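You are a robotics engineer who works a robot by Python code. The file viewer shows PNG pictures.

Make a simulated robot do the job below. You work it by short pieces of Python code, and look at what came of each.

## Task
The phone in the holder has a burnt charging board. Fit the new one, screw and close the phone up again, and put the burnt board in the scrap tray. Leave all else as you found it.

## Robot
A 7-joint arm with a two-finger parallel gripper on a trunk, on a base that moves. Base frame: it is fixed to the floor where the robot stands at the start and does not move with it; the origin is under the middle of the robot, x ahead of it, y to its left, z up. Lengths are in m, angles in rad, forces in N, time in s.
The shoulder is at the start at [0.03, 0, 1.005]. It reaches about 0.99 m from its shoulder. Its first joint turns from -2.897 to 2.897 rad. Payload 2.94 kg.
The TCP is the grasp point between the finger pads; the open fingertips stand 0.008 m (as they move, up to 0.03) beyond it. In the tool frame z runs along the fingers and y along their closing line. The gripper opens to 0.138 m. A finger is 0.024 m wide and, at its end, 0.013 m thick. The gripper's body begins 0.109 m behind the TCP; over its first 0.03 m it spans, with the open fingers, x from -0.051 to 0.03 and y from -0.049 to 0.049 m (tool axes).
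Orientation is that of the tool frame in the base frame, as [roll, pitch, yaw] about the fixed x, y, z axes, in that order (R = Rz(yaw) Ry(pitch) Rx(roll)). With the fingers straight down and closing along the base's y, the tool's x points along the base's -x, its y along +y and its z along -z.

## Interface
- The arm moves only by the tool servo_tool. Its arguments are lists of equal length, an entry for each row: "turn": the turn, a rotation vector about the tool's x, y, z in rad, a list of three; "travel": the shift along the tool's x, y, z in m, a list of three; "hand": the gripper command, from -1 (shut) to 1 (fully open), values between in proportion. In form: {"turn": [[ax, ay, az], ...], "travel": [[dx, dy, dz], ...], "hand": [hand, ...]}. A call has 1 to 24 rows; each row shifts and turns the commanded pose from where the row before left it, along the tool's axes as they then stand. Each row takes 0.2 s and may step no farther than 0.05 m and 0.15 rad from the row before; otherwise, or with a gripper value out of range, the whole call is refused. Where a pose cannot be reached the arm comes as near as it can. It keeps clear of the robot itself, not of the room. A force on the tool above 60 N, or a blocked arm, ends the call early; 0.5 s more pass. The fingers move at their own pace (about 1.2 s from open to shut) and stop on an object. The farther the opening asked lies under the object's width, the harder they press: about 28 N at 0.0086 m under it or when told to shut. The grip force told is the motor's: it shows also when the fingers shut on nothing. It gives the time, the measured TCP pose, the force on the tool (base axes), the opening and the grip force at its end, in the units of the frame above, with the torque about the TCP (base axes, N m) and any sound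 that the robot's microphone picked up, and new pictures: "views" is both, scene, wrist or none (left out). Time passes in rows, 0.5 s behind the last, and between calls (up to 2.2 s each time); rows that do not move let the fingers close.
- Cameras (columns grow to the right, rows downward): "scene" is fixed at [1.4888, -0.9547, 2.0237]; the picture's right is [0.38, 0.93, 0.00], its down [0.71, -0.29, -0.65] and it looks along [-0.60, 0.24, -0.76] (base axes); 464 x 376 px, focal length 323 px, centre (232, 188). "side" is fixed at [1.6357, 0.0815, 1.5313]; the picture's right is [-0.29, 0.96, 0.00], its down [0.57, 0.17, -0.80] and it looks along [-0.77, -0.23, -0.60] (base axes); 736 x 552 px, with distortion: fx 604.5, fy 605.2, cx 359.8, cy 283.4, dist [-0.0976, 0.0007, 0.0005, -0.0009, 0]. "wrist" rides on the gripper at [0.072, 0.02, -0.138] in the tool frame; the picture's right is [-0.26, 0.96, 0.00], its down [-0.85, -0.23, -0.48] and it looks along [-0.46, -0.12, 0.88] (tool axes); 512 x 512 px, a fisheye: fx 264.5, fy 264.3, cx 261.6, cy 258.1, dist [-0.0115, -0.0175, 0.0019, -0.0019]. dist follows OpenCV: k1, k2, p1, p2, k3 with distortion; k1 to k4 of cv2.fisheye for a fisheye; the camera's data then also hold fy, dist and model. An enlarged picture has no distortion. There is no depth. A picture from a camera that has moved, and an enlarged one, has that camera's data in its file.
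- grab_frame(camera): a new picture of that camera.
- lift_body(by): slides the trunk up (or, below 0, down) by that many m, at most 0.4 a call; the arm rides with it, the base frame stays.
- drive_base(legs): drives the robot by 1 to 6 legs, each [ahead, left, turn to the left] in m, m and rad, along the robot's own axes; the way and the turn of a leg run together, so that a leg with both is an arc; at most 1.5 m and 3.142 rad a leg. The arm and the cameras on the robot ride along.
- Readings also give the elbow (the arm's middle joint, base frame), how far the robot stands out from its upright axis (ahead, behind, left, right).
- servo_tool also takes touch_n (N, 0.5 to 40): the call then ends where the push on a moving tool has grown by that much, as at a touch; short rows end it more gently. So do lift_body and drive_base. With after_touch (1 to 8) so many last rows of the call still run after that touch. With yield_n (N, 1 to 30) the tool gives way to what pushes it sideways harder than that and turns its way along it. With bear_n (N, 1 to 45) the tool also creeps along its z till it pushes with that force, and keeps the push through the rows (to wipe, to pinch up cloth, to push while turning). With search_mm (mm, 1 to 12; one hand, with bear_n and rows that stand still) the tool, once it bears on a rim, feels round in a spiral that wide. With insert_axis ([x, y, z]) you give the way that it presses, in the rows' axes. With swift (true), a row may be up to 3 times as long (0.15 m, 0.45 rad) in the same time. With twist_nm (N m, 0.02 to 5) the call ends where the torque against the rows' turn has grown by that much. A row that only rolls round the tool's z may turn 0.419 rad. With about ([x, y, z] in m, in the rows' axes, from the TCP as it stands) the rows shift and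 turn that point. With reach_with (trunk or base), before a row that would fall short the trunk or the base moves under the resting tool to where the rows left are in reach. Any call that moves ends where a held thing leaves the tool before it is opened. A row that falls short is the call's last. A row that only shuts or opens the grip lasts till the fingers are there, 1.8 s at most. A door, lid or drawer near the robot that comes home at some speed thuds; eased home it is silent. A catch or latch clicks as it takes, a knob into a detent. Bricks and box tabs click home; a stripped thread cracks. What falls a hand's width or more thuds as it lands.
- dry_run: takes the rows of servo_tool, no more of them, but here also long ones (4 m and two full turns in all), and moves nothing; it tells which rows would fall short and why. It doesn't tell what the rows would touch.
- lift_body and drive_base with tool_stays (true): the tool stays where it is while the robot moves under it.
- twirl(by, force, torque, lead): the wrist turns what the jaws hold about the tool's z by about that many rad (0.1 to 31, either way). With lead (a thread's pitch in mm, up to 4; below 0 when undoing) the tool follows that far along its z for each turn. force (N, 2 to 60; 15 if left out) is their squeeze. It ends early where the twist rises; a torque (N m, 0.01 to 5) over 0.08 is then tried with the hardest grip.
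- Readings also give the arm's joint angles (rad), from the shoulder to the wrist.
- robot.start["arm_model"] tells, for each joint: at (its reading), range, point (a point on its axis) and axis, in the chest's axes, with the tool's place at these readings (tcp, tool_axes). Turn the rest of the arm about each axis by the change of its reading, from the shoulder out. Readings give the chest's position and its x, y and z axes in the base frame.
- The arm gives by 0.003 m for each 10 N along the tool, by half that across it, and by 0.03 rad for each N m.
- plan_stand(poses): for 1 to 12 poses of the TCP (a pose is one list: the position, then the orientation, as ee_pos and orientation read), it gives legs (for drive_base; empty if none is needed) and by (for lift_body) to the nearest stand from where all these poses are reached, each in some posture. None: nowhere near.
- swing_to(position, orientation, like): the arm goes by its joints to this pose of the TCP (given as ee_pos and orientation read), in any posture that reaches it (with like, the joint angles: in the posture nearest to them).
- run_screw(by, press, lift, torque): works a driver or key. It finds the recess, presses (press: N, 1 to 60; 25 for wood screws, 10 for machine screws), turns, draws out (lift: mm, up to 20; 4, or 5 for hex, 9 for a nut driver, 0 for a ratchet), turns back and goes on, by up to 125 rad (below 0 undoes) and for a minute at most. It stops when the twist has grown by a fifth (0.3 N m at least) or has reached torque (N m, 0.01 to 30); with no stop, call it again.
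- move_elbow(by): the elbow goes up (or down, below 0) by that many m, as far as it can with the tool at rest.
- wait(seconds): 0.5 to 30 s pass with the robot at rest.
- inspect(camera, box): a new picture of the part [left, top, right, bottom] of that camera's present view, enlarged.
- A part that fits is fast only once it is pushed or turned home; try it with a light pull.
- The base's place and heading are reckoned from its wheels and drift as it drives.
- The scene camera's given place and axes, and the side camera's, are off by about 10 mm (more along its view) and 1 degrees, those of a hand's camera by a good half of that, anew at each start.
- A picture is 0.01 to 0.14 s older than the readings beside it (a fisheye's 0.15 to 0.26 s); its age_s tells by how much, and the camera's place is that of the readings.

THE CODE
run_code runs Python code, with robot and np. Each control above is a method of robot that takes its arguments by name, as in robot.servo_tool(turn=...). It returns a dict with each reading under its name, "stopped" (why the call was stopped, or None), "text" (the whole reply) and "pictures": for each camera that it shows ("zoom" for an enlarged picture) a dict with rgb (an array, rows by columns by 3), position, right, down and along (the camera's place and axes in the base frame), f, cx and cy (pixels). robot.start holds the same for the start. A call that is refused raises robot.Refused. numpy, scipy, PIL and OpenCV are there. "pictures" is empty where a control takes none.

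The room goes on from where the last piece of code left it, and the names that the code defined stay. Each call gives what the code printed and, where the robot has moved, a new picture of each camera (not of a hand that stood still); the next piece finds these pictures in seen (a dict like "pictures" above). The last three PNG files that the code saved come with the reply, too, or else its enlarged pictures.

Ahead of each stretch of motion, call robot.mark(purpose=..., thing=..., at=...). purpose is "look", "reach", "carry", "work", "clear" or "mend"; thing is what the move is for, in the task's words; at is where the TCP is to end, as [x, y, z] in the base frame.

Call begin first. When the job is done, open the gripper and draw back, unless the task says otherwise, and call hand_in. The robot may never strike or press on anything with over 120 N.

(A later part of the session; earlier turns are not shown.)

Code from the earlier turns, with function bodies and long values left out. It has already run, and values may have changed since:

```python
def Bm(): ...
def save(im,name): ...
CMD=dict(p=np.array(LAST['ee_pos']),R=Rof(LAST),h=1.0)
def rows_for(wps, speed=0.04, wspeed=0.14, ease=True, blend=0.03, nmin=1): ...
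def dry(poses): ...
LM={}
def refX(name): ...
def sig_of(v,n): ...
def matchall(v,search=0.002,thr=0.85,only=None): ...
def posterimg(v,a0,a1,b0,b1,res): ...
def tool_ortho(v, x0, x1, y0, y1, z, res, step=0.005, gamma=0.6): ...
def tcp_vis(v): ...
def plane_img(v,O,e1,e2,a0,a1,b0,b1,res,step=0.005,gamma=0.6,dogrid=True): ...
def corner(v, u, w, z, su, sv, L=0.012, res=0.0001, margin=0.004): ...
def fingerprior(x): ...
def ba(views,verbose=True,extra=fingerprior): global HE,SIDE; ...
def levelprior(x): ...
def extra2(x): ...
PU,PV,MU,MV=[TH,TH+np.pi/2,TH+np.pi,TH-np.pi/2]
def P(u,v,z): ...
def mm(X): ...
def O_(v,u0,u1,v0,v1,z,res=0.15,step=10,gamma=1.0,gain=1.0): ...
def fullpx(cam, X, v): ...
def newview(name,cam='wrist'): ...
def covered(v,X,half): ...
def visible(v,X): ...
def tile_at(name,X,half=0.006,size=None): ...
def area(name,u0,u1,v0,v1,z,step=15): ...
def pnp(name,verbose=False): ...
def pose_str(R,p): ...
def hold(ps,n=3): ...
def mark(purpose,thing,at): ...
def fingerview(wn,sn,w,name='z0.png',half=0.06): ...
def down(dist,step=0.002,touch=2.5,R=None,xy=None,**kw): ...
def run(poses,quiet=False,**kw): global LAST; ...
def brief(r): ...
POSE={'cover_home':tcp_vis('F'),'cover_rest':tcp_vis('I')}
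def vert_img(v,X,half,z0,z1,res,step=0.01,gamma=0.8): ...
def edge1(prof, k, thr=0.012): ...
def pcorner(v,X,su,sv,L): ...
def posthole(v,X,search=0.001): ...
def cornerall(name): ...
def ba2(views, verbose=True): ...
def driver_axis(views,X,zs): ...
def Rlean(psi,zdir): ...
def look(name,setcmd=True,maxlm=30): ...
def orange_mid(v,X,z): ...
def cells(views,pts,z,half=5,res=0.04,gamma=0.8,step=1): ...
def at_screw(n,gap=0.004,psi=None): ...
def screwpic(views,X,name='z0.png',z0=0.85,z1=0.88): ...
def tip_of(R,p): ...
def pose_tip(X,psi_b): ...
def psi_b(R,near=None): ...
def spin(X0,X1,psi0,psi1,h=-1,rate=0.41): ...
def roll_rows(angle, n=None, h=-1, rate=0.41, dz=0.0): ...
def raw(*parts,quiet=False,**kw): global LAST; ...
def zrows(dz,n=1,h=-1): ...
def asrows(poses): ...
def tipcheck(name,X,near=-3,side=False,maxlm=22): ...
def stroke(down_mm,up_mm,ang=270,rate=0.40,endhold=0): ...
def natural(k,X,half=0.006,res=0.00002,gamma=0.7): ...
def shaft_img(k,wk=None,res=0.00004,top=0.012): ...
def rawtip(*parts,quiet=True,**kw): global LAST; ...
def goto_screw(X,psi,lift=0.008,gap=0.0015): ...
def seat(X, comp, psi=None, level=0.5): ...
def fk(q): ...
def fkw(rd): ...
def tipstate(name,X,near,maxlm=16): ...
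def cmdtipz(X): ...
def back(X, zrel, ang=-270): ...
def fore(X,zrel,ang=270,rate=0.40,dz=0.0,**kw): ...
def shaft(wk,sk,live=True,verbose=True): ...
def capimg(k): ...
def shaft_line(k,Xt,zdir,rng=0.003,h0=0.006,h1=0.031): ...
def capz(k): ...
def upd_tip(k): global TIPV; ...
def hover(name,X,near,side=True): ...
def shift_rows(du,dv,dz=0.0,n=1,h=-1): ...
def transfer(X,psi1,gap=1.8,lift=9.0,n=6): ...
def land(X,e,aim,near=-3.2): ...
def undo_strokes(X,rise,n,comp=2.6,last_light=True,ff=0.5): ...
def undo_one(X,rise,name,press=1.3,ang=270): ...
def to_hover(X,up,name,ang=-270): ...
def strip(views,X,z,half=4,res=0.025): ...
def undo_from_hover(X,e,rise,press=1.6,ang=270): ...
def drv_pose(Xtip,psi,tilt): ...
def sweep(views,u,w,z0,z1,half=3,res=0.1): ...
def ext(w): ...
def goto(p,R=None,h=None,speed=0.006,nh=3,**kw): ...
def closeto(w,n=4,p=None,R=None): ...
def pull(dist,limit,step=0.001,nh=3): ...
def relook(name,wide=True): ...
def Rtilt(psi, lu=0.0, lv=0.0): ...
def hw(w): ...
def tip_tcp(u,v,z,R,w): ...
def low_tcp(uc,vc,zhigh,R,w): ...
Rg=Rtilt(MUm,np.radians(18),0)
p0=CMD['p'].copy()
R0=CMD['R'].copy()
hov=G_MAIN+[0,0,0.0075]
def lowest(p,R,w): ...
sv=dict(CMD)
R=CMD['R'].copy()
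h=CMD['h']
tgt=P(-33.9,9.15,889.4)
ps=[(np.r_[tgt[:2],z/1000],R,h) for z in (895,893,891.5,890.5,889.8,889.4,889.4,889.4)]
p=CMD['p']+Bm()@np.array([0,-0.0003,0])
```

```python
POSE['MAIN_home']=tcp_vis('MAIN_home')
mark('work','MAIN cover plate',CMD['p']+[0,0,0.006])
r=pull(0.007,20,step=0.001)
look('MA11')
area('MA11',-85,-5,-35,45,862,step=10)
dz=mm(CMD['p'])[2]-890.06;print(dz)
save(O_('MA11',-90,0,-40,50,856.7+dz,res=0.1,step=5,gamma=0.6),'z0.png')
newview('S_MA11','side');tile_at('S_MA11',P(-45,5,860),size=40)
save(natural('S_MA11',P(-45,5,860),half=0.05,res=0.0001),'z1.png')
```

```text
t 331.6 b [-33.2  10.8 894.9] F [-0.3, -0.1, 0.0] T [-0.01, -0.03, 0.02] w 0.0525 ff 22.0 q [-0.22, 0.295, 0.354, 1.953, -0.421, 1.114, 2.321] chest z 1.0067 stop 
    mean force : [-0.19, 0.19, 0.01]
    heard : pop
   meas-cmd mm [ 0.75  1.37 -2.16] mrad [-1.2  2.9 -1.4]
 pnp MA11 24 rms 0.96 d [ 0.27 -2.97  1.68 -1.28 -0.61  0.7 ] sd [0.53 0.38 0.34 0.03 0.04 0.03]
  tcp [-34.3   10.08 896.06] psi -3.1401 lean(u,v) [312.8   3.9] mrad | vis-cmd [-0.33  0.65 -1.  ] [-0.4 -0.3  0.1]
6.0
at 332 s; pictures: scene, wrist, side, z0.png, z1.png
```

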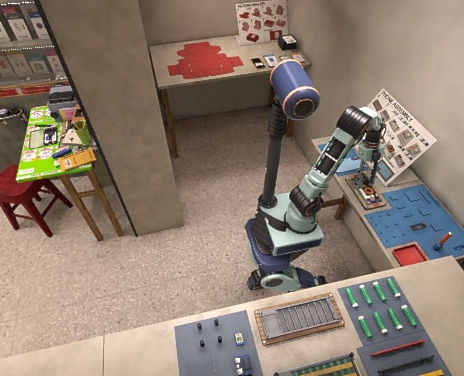

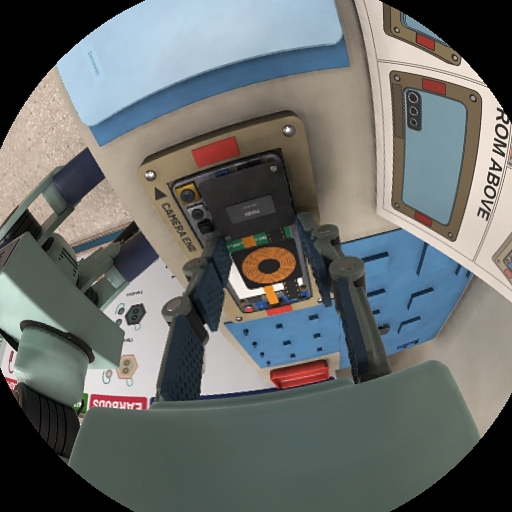

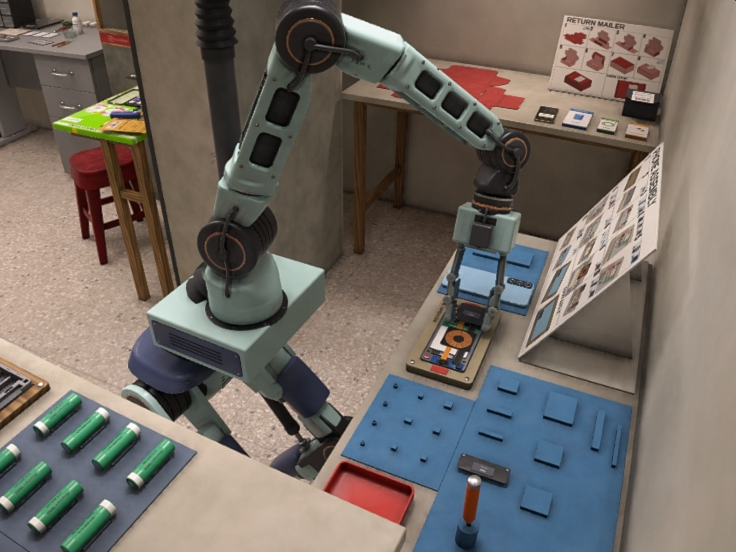

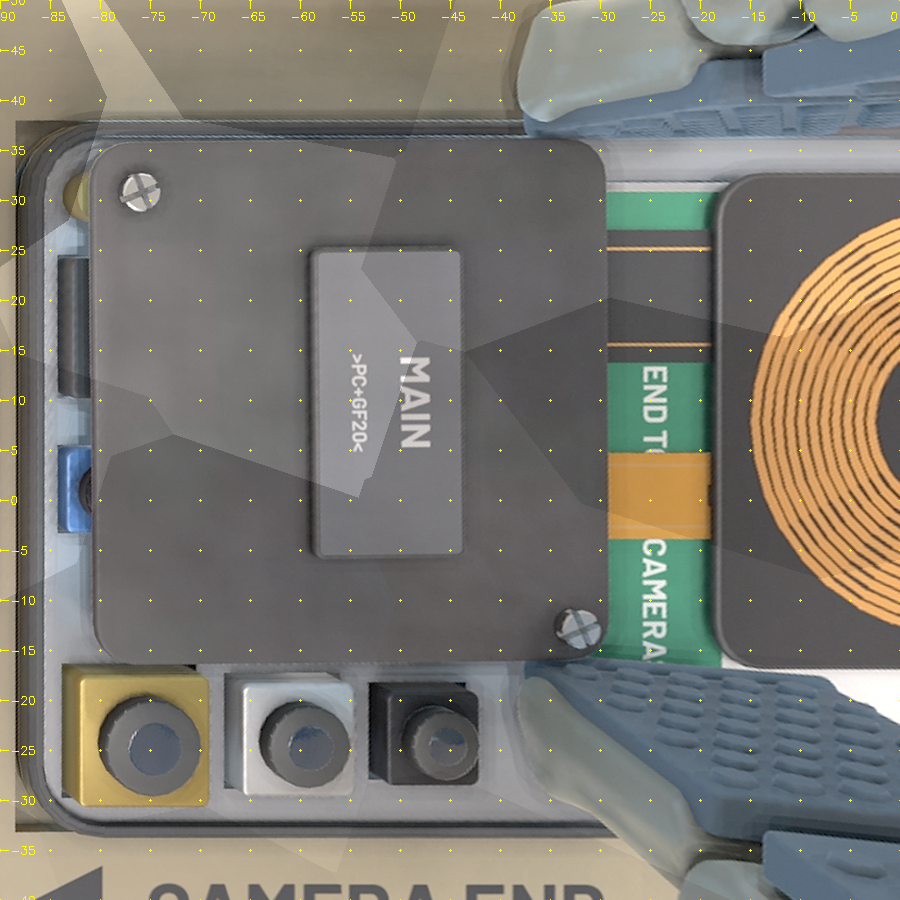

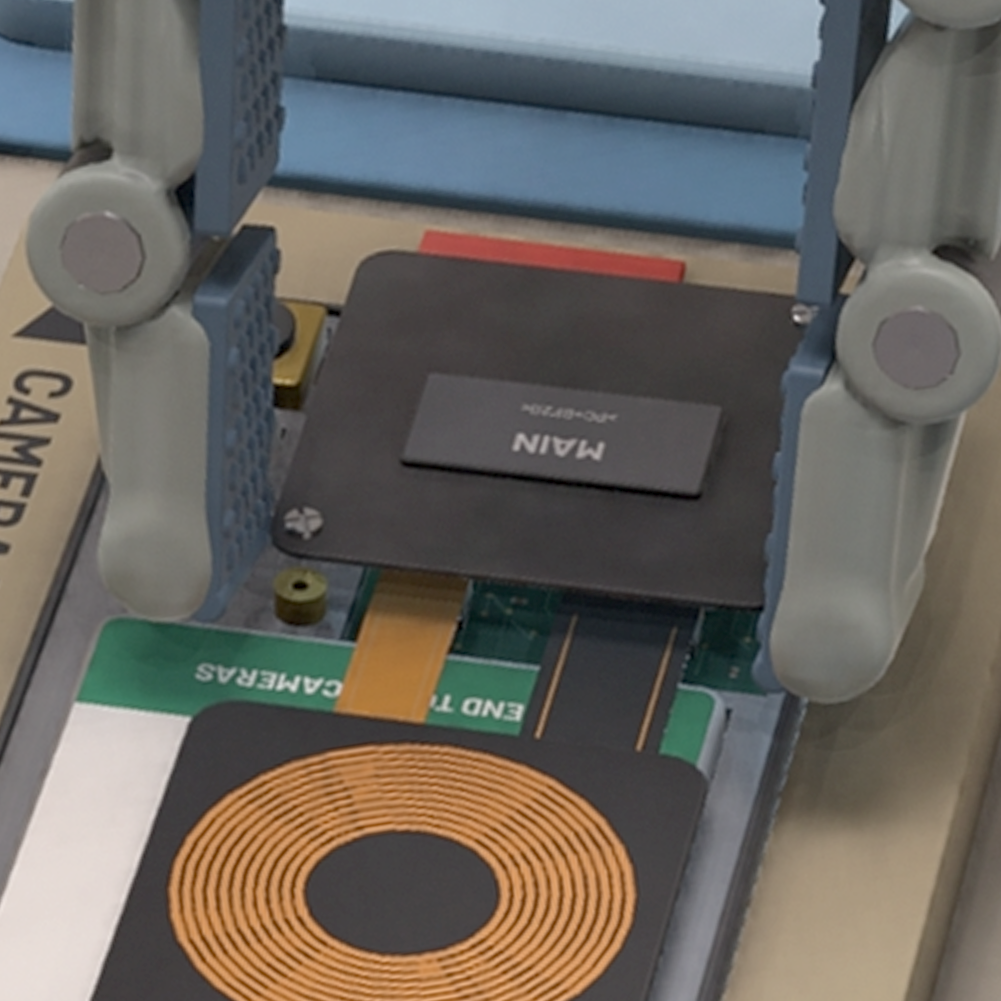

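```python
R=CMD['R'].copy();h=CMD['h'];p0=CMD['p'].copy()
tgt=P(179.35+20.7,194.35+0.3,878.3)
mark('carry','MAIN cover plate',tgt)
ps=rows_for([(p0+[0,0,0.015],R,h),(P(120,65,912),R,h),(tgt+[0,0,0.025],R,h),(tgt+[0,0,0.006],R,h)],speed=0.028,blend=0.05)
print(len(ps));dry(ps)
r=run(hold(ps,2))
for n in ['k_sq10','k_sq11','k_sq12','k_sq13']: LM[n]['off']=True
look('MA12')
area('MA12',150,210,165,225,851,step=12)
dz=mm(CMD['p'])[2]-890.06
save(O_('MA12',135,235,150,240,856.7+dz,res=0.1,step=5,gamma=0.6),'z0.png')
```

```text
15
every row is in reach
t 335.1 b [202.5 190.6 883.9] F [0.5, -0.1, -0.4] T [0.0, -0.02, 0.0] w 0.0525 ff 22.0 q [0.14, 0.634, 0.178, 1.435, -0.473, 1.114, 1.749] chest z 1.0064 stop 
    mean force : [0.08, 0.3, -0.28]
   meas-cmd mm [ 2.45 -4.05 -0.4 ] mrad [-0.8  1.1 -1.5]
 pnp MA12 27 rms 1.40 d [ 0.51 -1.95  2.65 -2.89  1.8   0.1 ] sd [0.44 0.87 0.24 0.05 0.04 0.06]
  tcp [199.79 192.1  883.69] psi -3.1391 lean(u,v) [313.8   3.1] mrad | vis-cmd [-0.26 -2.55 -0.61] [-1.  -1.   0.7]
at 335 s; pictures: scene, wrist, side, z0.png
```

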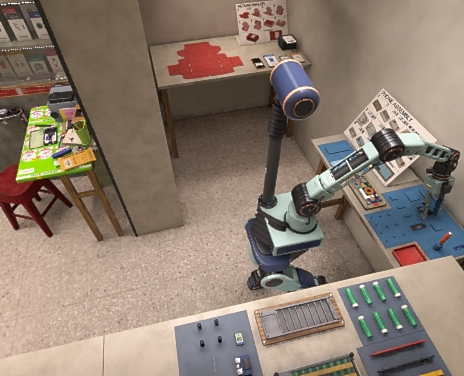

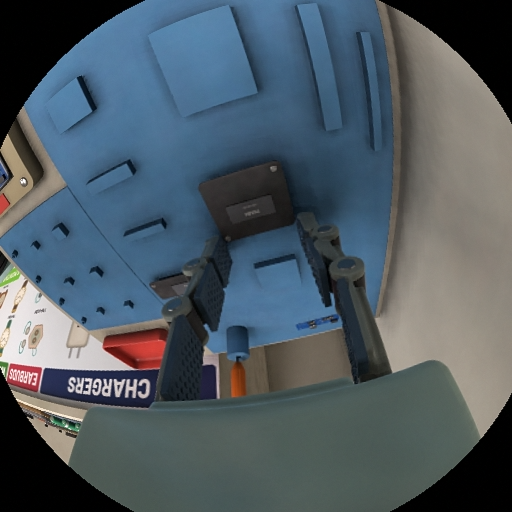

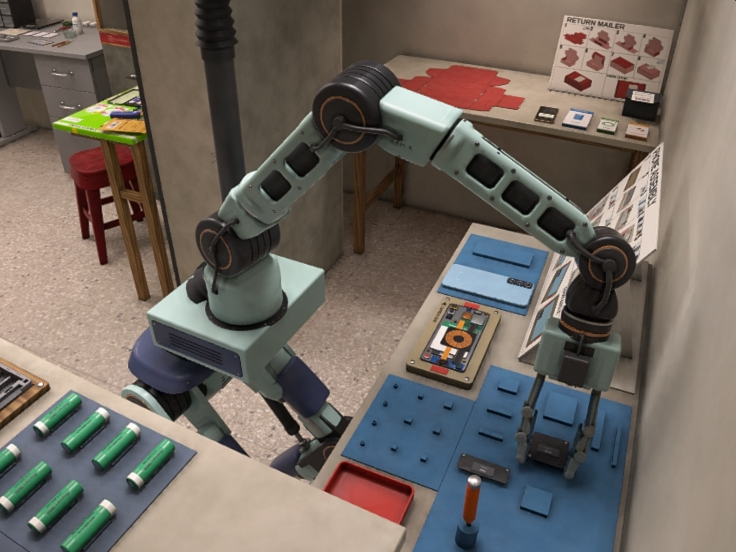

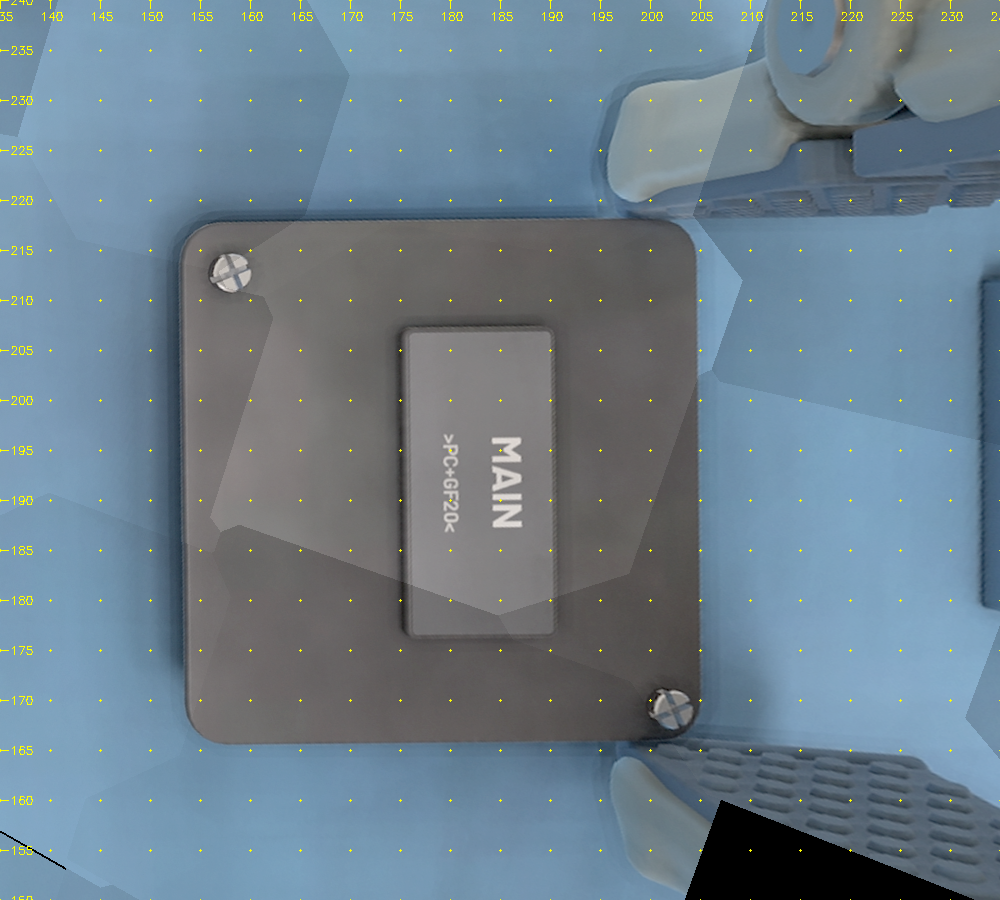

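```python
R=CMD['R'].copy();h=CMD['h']
tgt=P(200.1,194.3,878.0)
ps=[(np.r_[tgt[:2],z/1000],R,h) for z in (881.5,879.8,878.9,878.3,877.8,877.3,876.8,876.3)]
r=run(ps,touch_n=2.0)
look('MAIN_rest')
POSE['MAIN_rest']=tcp_vis('MAIN_rest')
area('MAIN_rest',150,210,165,225,845,step=12)
save(O_('MAIN_rest',135,235,150,240,845.05,res=0.1,step=5,gamma=0.6),'z0.png')
newview('S_open2','side');area('S_open2',-85,85,-40,40,855,step=20)
save(O_('S_open2',-90,90,-45,45,856,res=0.12,step=5,gamma=0.7),'z1.png')
```

```text
t 336.9 b [202.6 195.2 878.1] F [-0.6, -0.7, 0.6] T [0.01, 0.03, -0.04] w 0.0525 ff 21.6 q [0.136, 0.646, 0.175, 1.426, -0.473, 1.108, 1.751] chest z 1.0063 stop stopped in row 6: the force on the tool changed by as much as was asked; the commanded pose now lies on the ro
   meas-cmd mm [2.51 0.87 0.  ] mrad [ 0.2  4.2 -2.2]
 pnp MAIN_rest 26 rms 1.38 d [-0.34 -2.85  2.39 -3.2   0.58  0.75] sd [0.38 0.81 0.23 0.04 0.03 0.06]
  tcp [199.7  195.16 878.73] psi -3.1396 lean(u,v) [312.    2.8] mrad | vis-cmd [-0.4   0.86  0.63] [-0.2  1.9 -0.5]
at 337 s; pictures: scene, wrist, side, z0.png, z1.png
```

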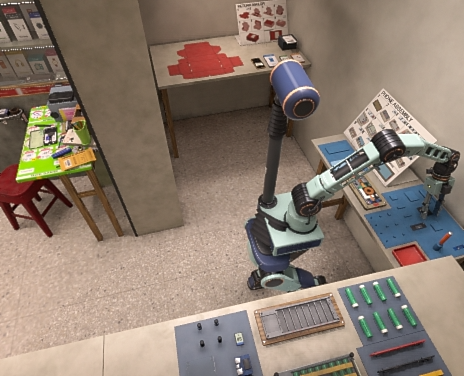

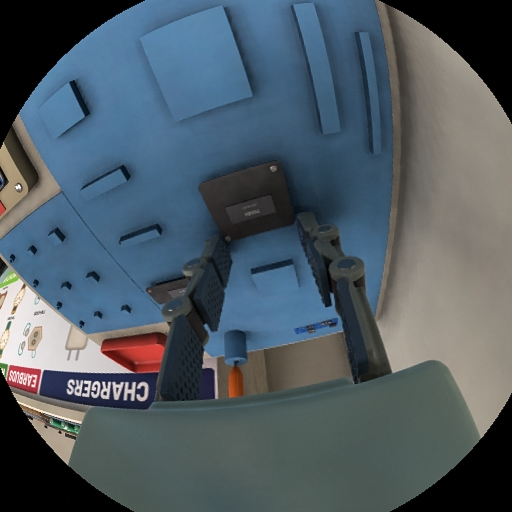

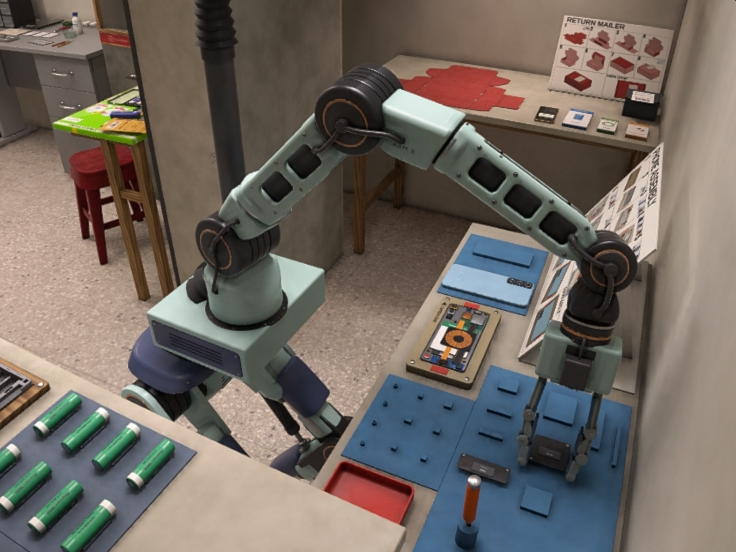

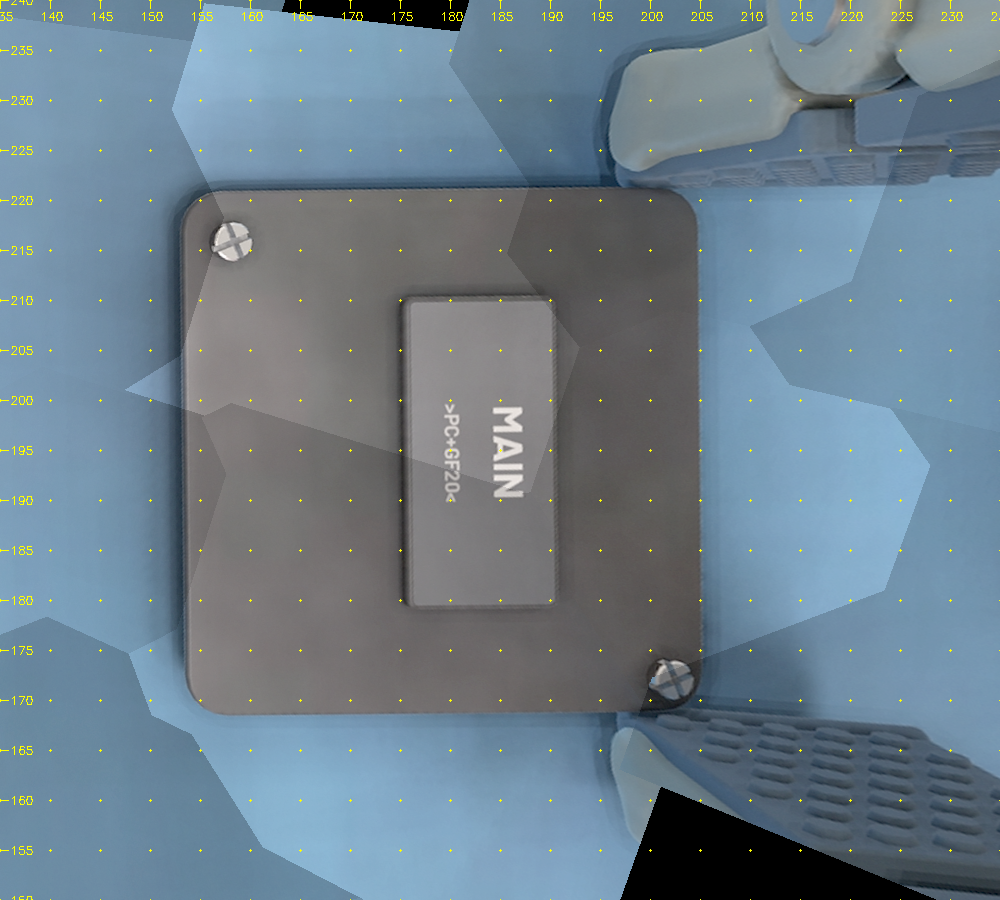

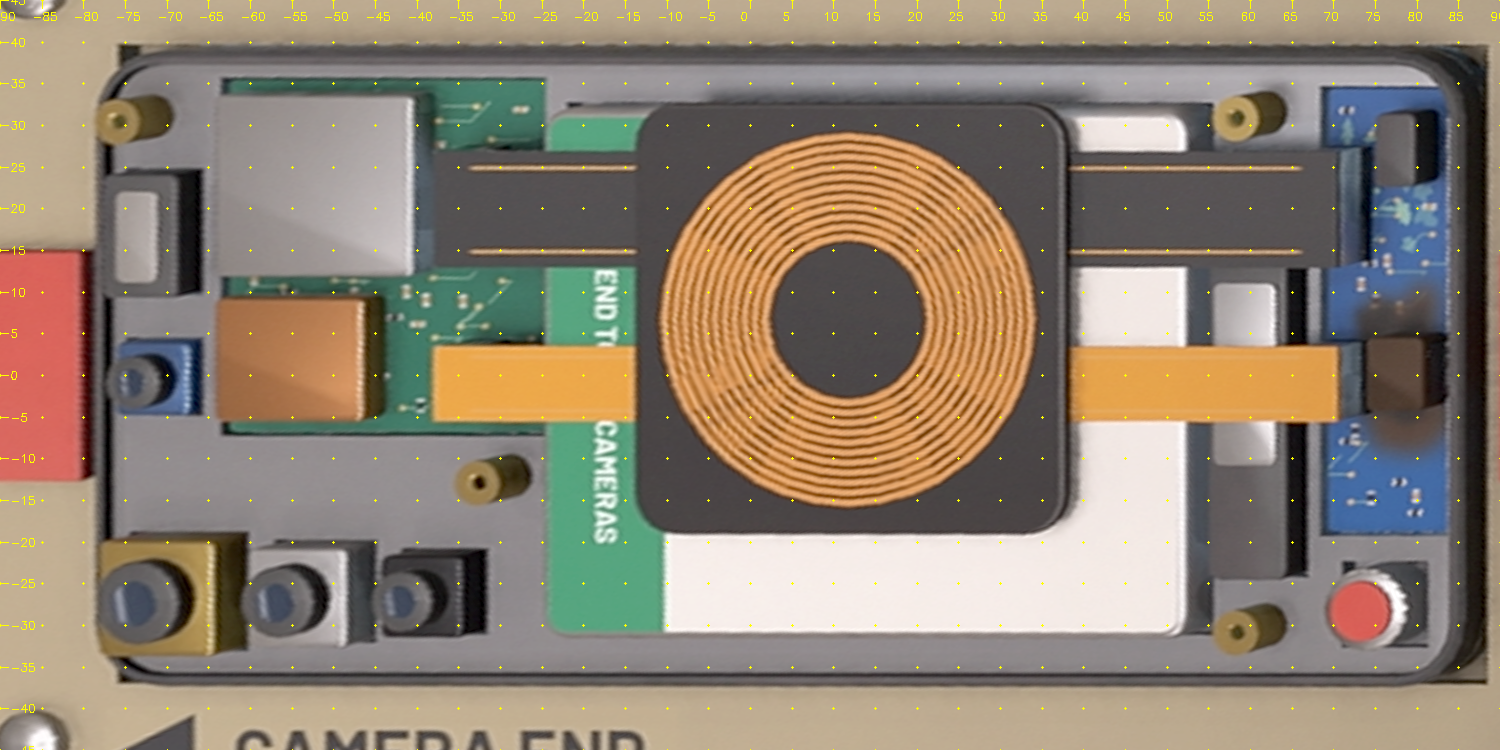

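```python
p0=CMD['p'].copy();R0=CMD['R'].copy()
Rp=Rtilt(MV,0,-0.02)
hov=P(12.5,-32.2,895.5)
mark('clear','MAIN cover plate',p0+[0,0,0.015])
r=run([(p0,R0,hw(60))]*2,quiet=True)
ps=rows_for([(p0+[0,0,0.012],R0,hw(60)),(p0+[0,0,0.032]+Bm()@np.array([-0.005,-0.02,0]),R0,hw(58)),(hov+[0,0,0.022],Rp,hw(26)),(hov,Rp,hw(26))],speed=0.03,blend=0.015)
print(len(ps),[round(lowest(p,R,(h+1)*69),1) for p,R,h in ps]);print([mm(p)[:2].round().tolist() for p,R,h in ps]);dry(ps)
mark('reach','charging coil',P(12.5,-32.2,890))
r=run(hold(ps,2))
look('CO1')
area('CO1',-40,85,-35,40,856,step=10)
save(O_('CO1',-45,90,-45,45,857.05,res=0.1,step=5,gamma=0.7),'z0.png')
```

```text
15 [np.float64(856.3), np.float64(873.1), np.float64(874.1), np.float64(874.1), np.float64(874.3), np.float64(874.8), np.float64(875.5), np.float64(876.3), np.float64(877.4), np.float64(878.6), np.float64(879.9), np.float64(881.3), np.float64(882.1), np.float64(869.6), np.float64(860.6)]
[[199.0, 193.0], [192.0, 172.0], [176.0, 154.0], [160.0, 136.0], [145.0, 118.0], [129.0, 100.0], [113.0, 82.0], [97.0, 64.0], [81.0, 45.0], [65.0, 27.0], [49.0, 9.0], [33.0, -9.0], [17.0, -27.0], [12.0, -32.0], [12.0, -32.0]]
every row is in reach
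t 341.4 b [ 15.6 -31.3 895.9] F [-0.6, 0.2, -0.9] T [0.0, 0.03, 0.01] w 0.0257 ff 0.0 q [0.291, 0.08, 0.545, 2.183, -0.049, 0.913, 0.239] chest z 1.0064 stop 
    mean force : [-0.05, 0.0, -0.1]
   meas-cmd mm [3.11 0.92 0.4 ] mrad [-0.  -0.6 -2.4]
 pnp CO1 32 rms 1.04 d [-1.43 -0.41  3.68  0.05  0.55  0.49] sd [0.51 0.42 0.22 0.05 0.03 0.06]
  tcp [ 15.44 -30.33 896.46] psi -1.5686 lean(u,v) [  2.1 -22.2] mrad | vis-cmd [2.94 1.87 0.96] [-2.2 -2.1  2.2]
at 341 s; pictures: scene, wrist, side, z0.png
```

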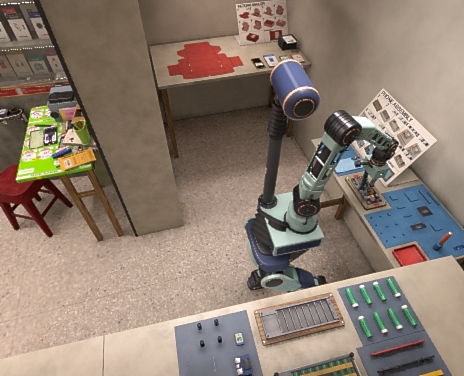

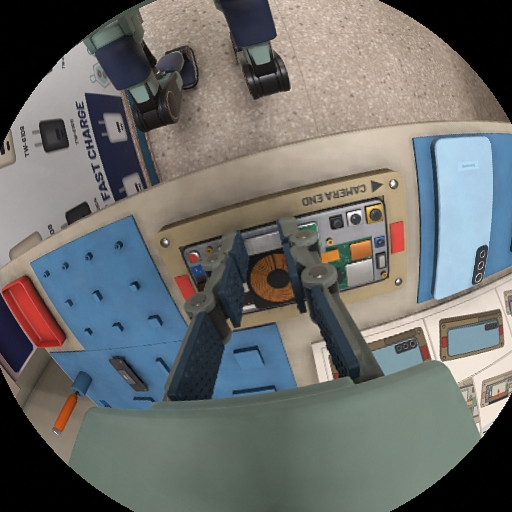

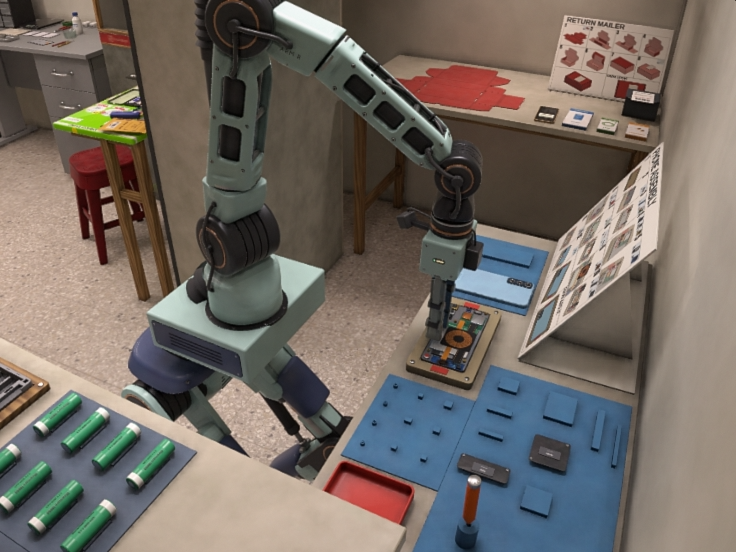

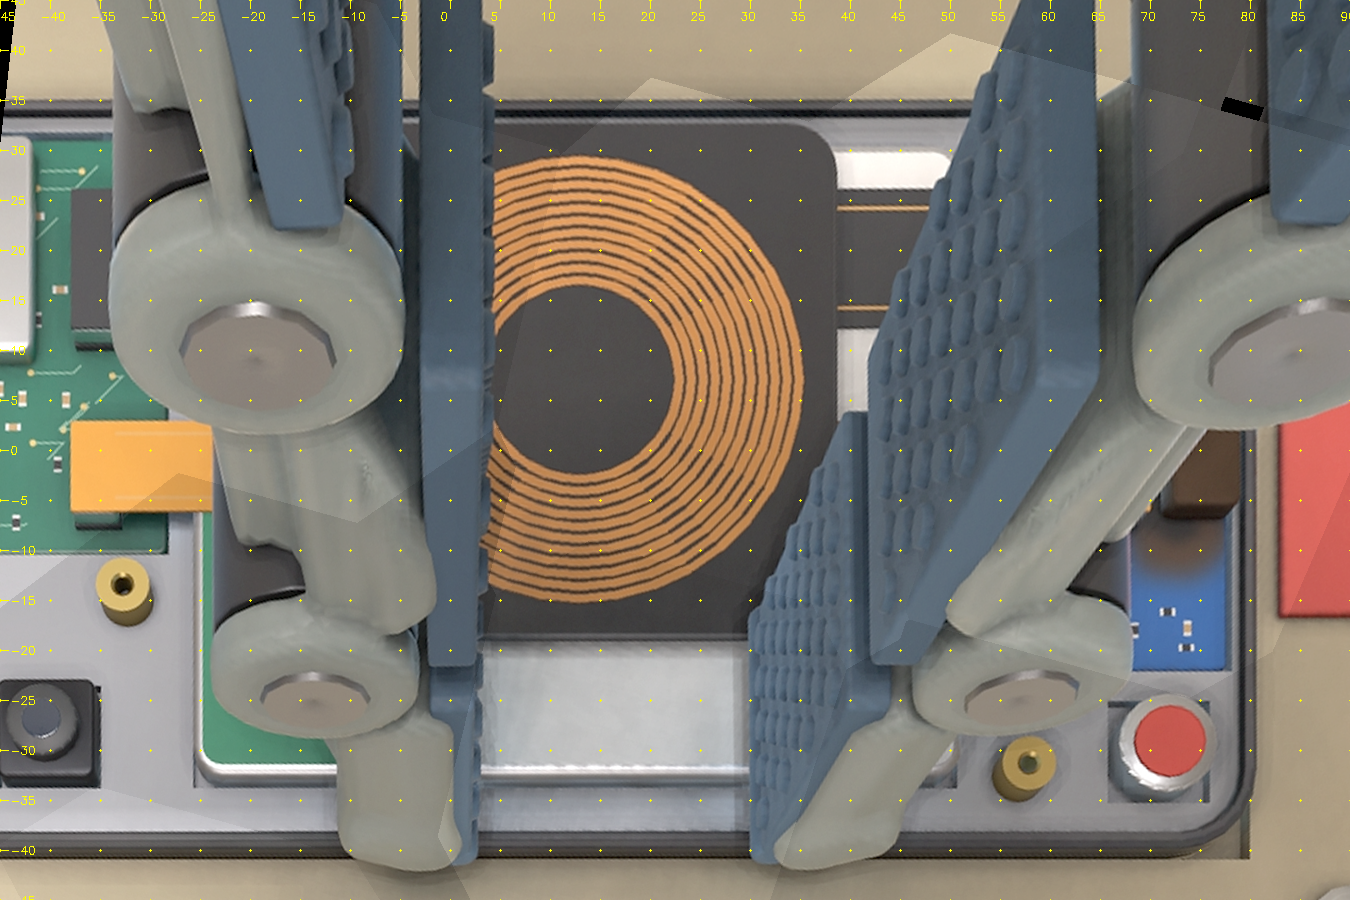

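```python
R=CMD['R'].copy();h=CMD['h']
tgt=P(12.9,-32.2,889.2)
ps=[(np.r_[tgt[:2],z/1000],R,h) for z in (895,892.5,891,890.2,889.7,889.3,889.3,889.3)]
r=run(ps,touch_n=6.0)
look('CO2',setcmd=False)
area('CO2',-15,40,-35,35,856,step=10)
save(O_('CO2',-25,60,-45,45,857.05,res=0.1,step=5,gamma=0.7),'z0.png')
```

```text
t 343.2 b [ 12.3 -33.2 890.6] F [0.1, -1.2, 5.3] T [0.0, 0.0, 0.05] w 0.0257 ff 0.0 q [0.283, 0.086, 0.548, 2.199, -0.052, 0.89, 0.253] chest z 1.0064 stop 
    mean force : [0.16, -0.83, 5.47]
   meas-cmd mm [-0.64 -1.    1.3 ] mrad [ 4.2  3.6 -4.7]
 pnp CO2 30 rms 1.00 d [-1.28 -1.14  3.15 -0.33  0.32  0.42] sd [0.51 0.41 0.22 0.05 0.03 0.06]
  tcp [ 12.26 -33.   890.75] psi -1.5691 lean(u,v) [  1.3 -19.8] mrad | vis-cmd [-0.64 -0.8   1.45] [ 2.4  0.8 -0.5]
at 343 s; pictures: scene, wrist, side, z0.png
```

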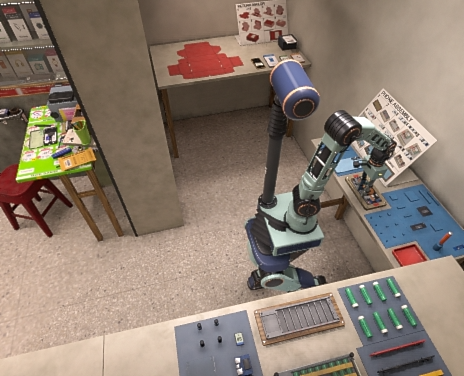

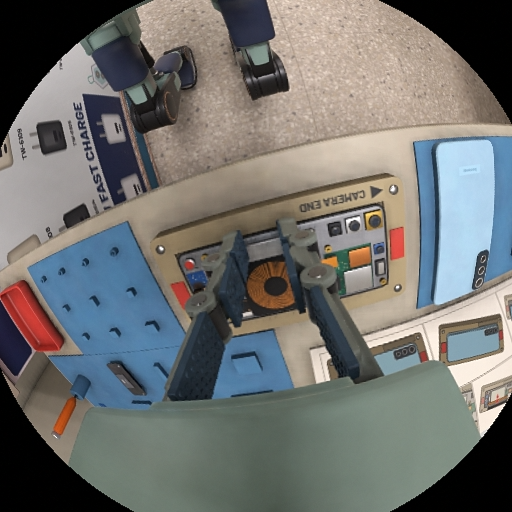

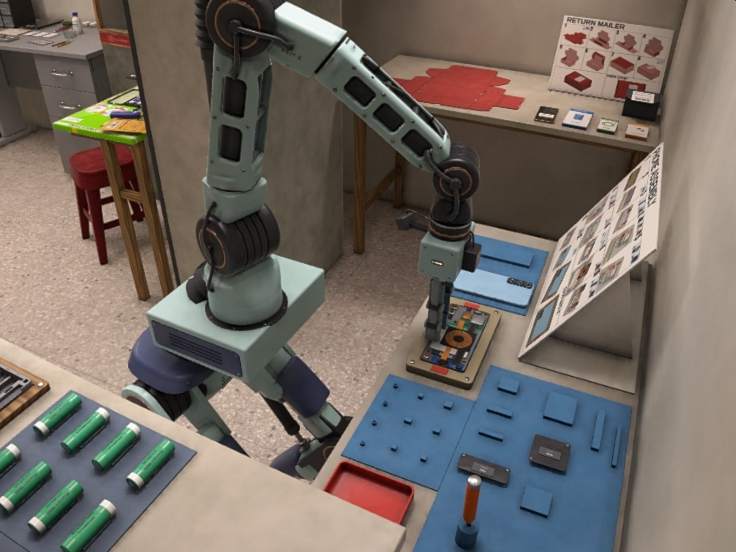

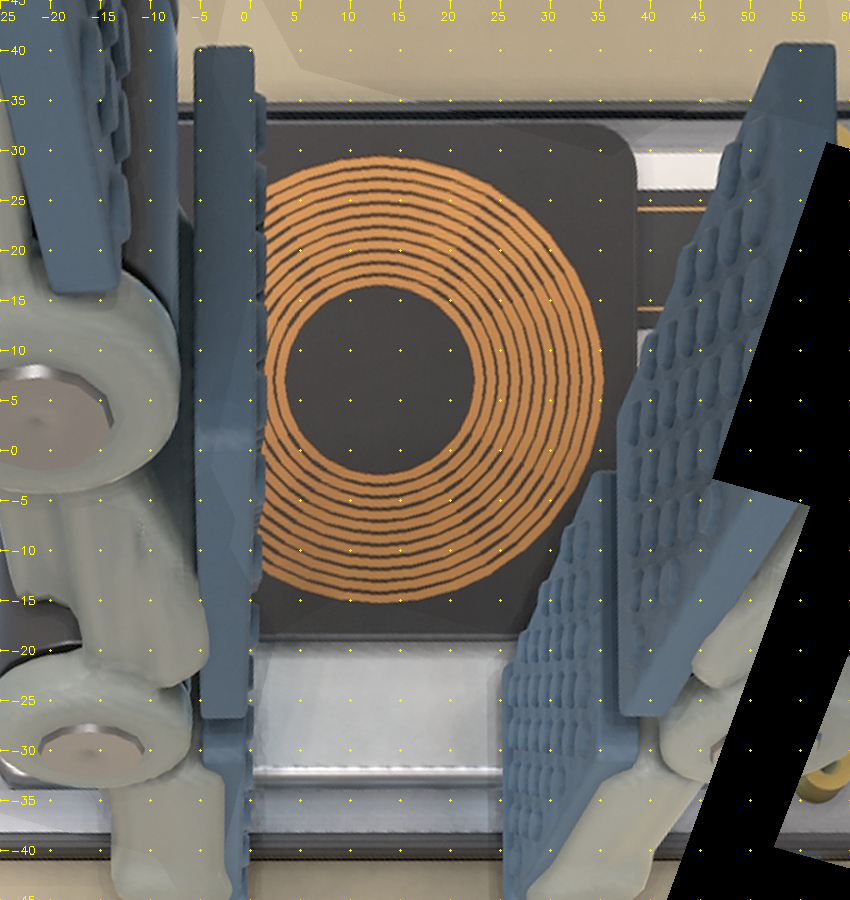

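```python
mark('work','charging coil',P(12.9,-17.5,890))
p0=CMD['p'].copy();R=CMD['R'];h=CMD['h'];ev=Bm()[:,1];eu=Bm()[:,0]
ps=[(p0+ev*d/1000+eu*0.0005,R,h) for d in (1.5,3.5,5,6,7,7,7)]
r=run(ps,touch_n=16.0)
look('CO3',setcmd=False)
area('CO3',-15,40,-35,35,856,step=10)
save(O_('CO3',-25,60,-45,45,857.05,res=0.1,step=5,gamma=0.7),'z0.png')
```

```text
t 344.8 b [ 13.  -30.2 891.1] F [-1.6, -10.3, 5.4] T [-0.18, 0.07, -0.03] w 0.0257 ff 0.0 q [0.281, 0.106, 0.546, 2.176, -0.061, 0.906, 0.26] chest z 1.0046 stop 
    mean force : [-2.13, -8.98, 6.4]
   meas-cmd mm [-0.37 -5.05  1.8 ] mrad [-6.8  1.5 -4.6]
 pnp CO3 27 rms 1.15 d [ 0.37 -0.56  3.57 -0.69  0.77  0.13] sd [0.51 0.48 0.24 0.05 0.03 0.06]
  tcp [ 12.27 -29.53 890.87] psi -1.5692 lean(u,v) [  1.2 -29.7] mrad | vis-cmd [-1.13 -4.33  1.57] [-7.5  0.9 -0.6]
at 345 s; pictures: scene, wrist, side, z0.png
```

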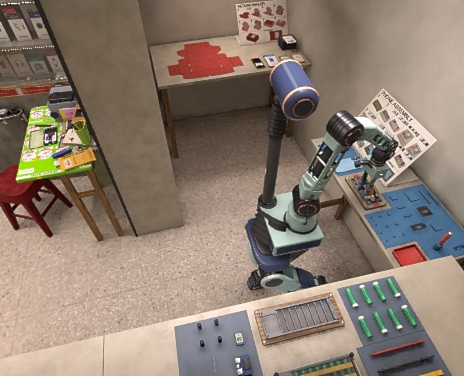

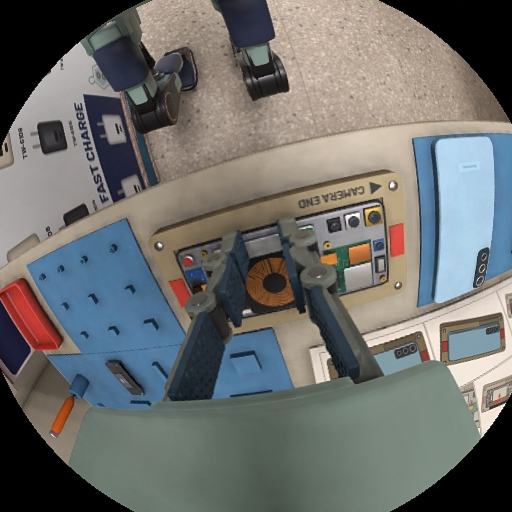

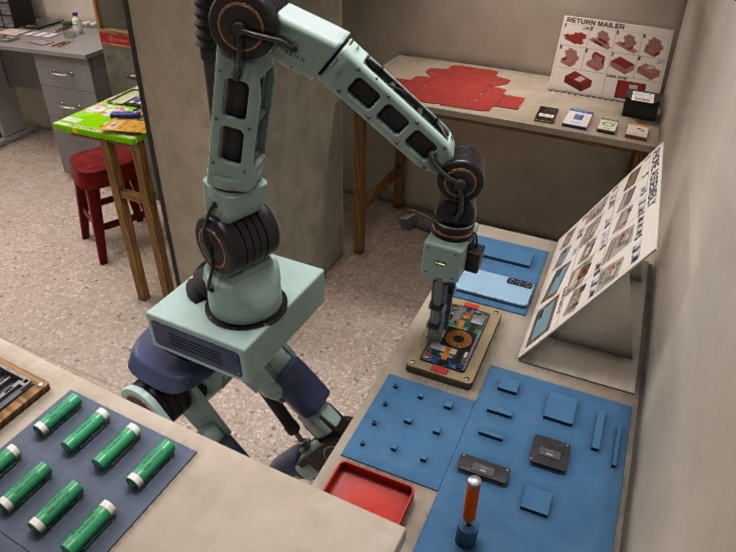

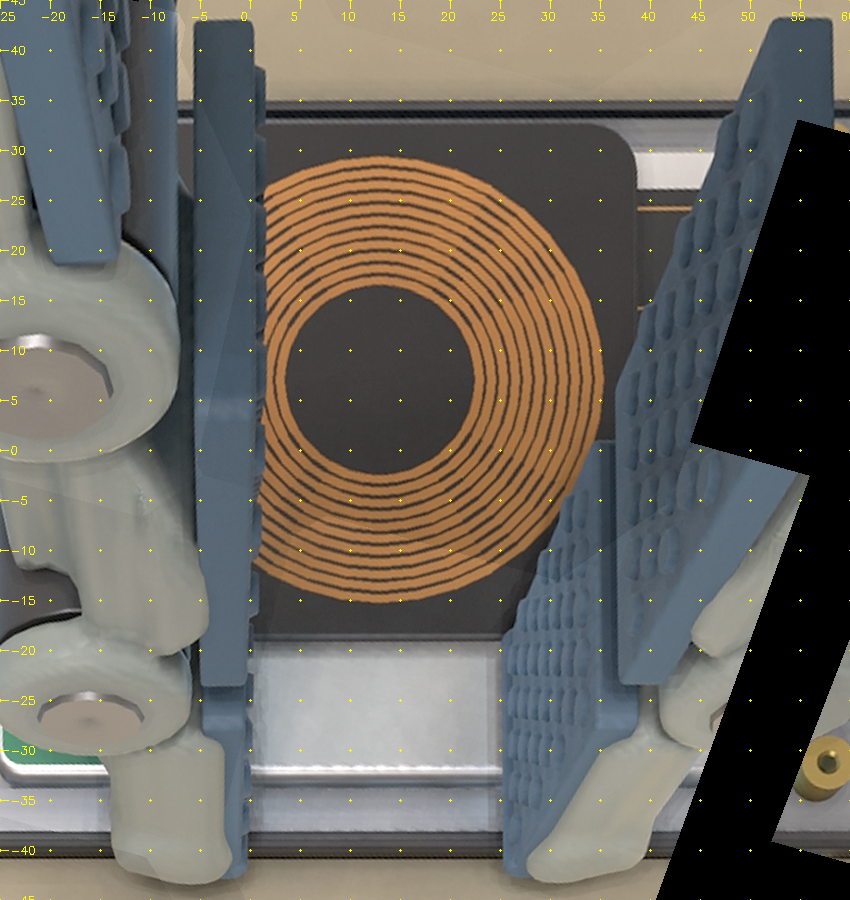

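```python
p0=CMD['p'].copy();R=CMD['R'];h=CMD['h']
ps=[(p0+ev*d/1000,R,h) for d in (1,2,3,4,4,4)]
r=run(ps,touch_n=11.0)
look('CO4',setcmd=False)
area('CO4',-15,40,-35,35,856,step=10)
save(O_('CO4',-25,60,-45,45,857.05,res=0.1,step=5,gamma=0.7),'z0.png')
```

```text
t 346.2 b [ 13.1 -29.8 891.2] F [-3.1, -14.3, 8.1] T [-0.34, 0.11, -0.03] w 0.0257 ff 0.1 q [0.278, 0.117, 0.546, 2.166, -0.066, 0.918, 0.264] chest z 1.0046 stop 
    mean force : [-2.61, -14.83, 8.06]
   meas-cmd mm [-0.33 -8.64  1.9 ] mrad [-19.8  -0.6  -1.6]
 pnp CO4 30 rms 1.07 d [ 1.27 -1.19  1.95 -0.44  0.9  -0.24] sd [0.51 0.44 0.22 0.04 0.03 0.06]
  tcp [ 12.22 -29.11 890.93] psi -1.5691 lean(u,v) [  2.2 -39.9] mrad | vis-cmd [-1.18 -7.91  1.63] [-17.7  -0.1  -0.5]
at 346 s; pictures: scene, wrist, side, z0.png
```

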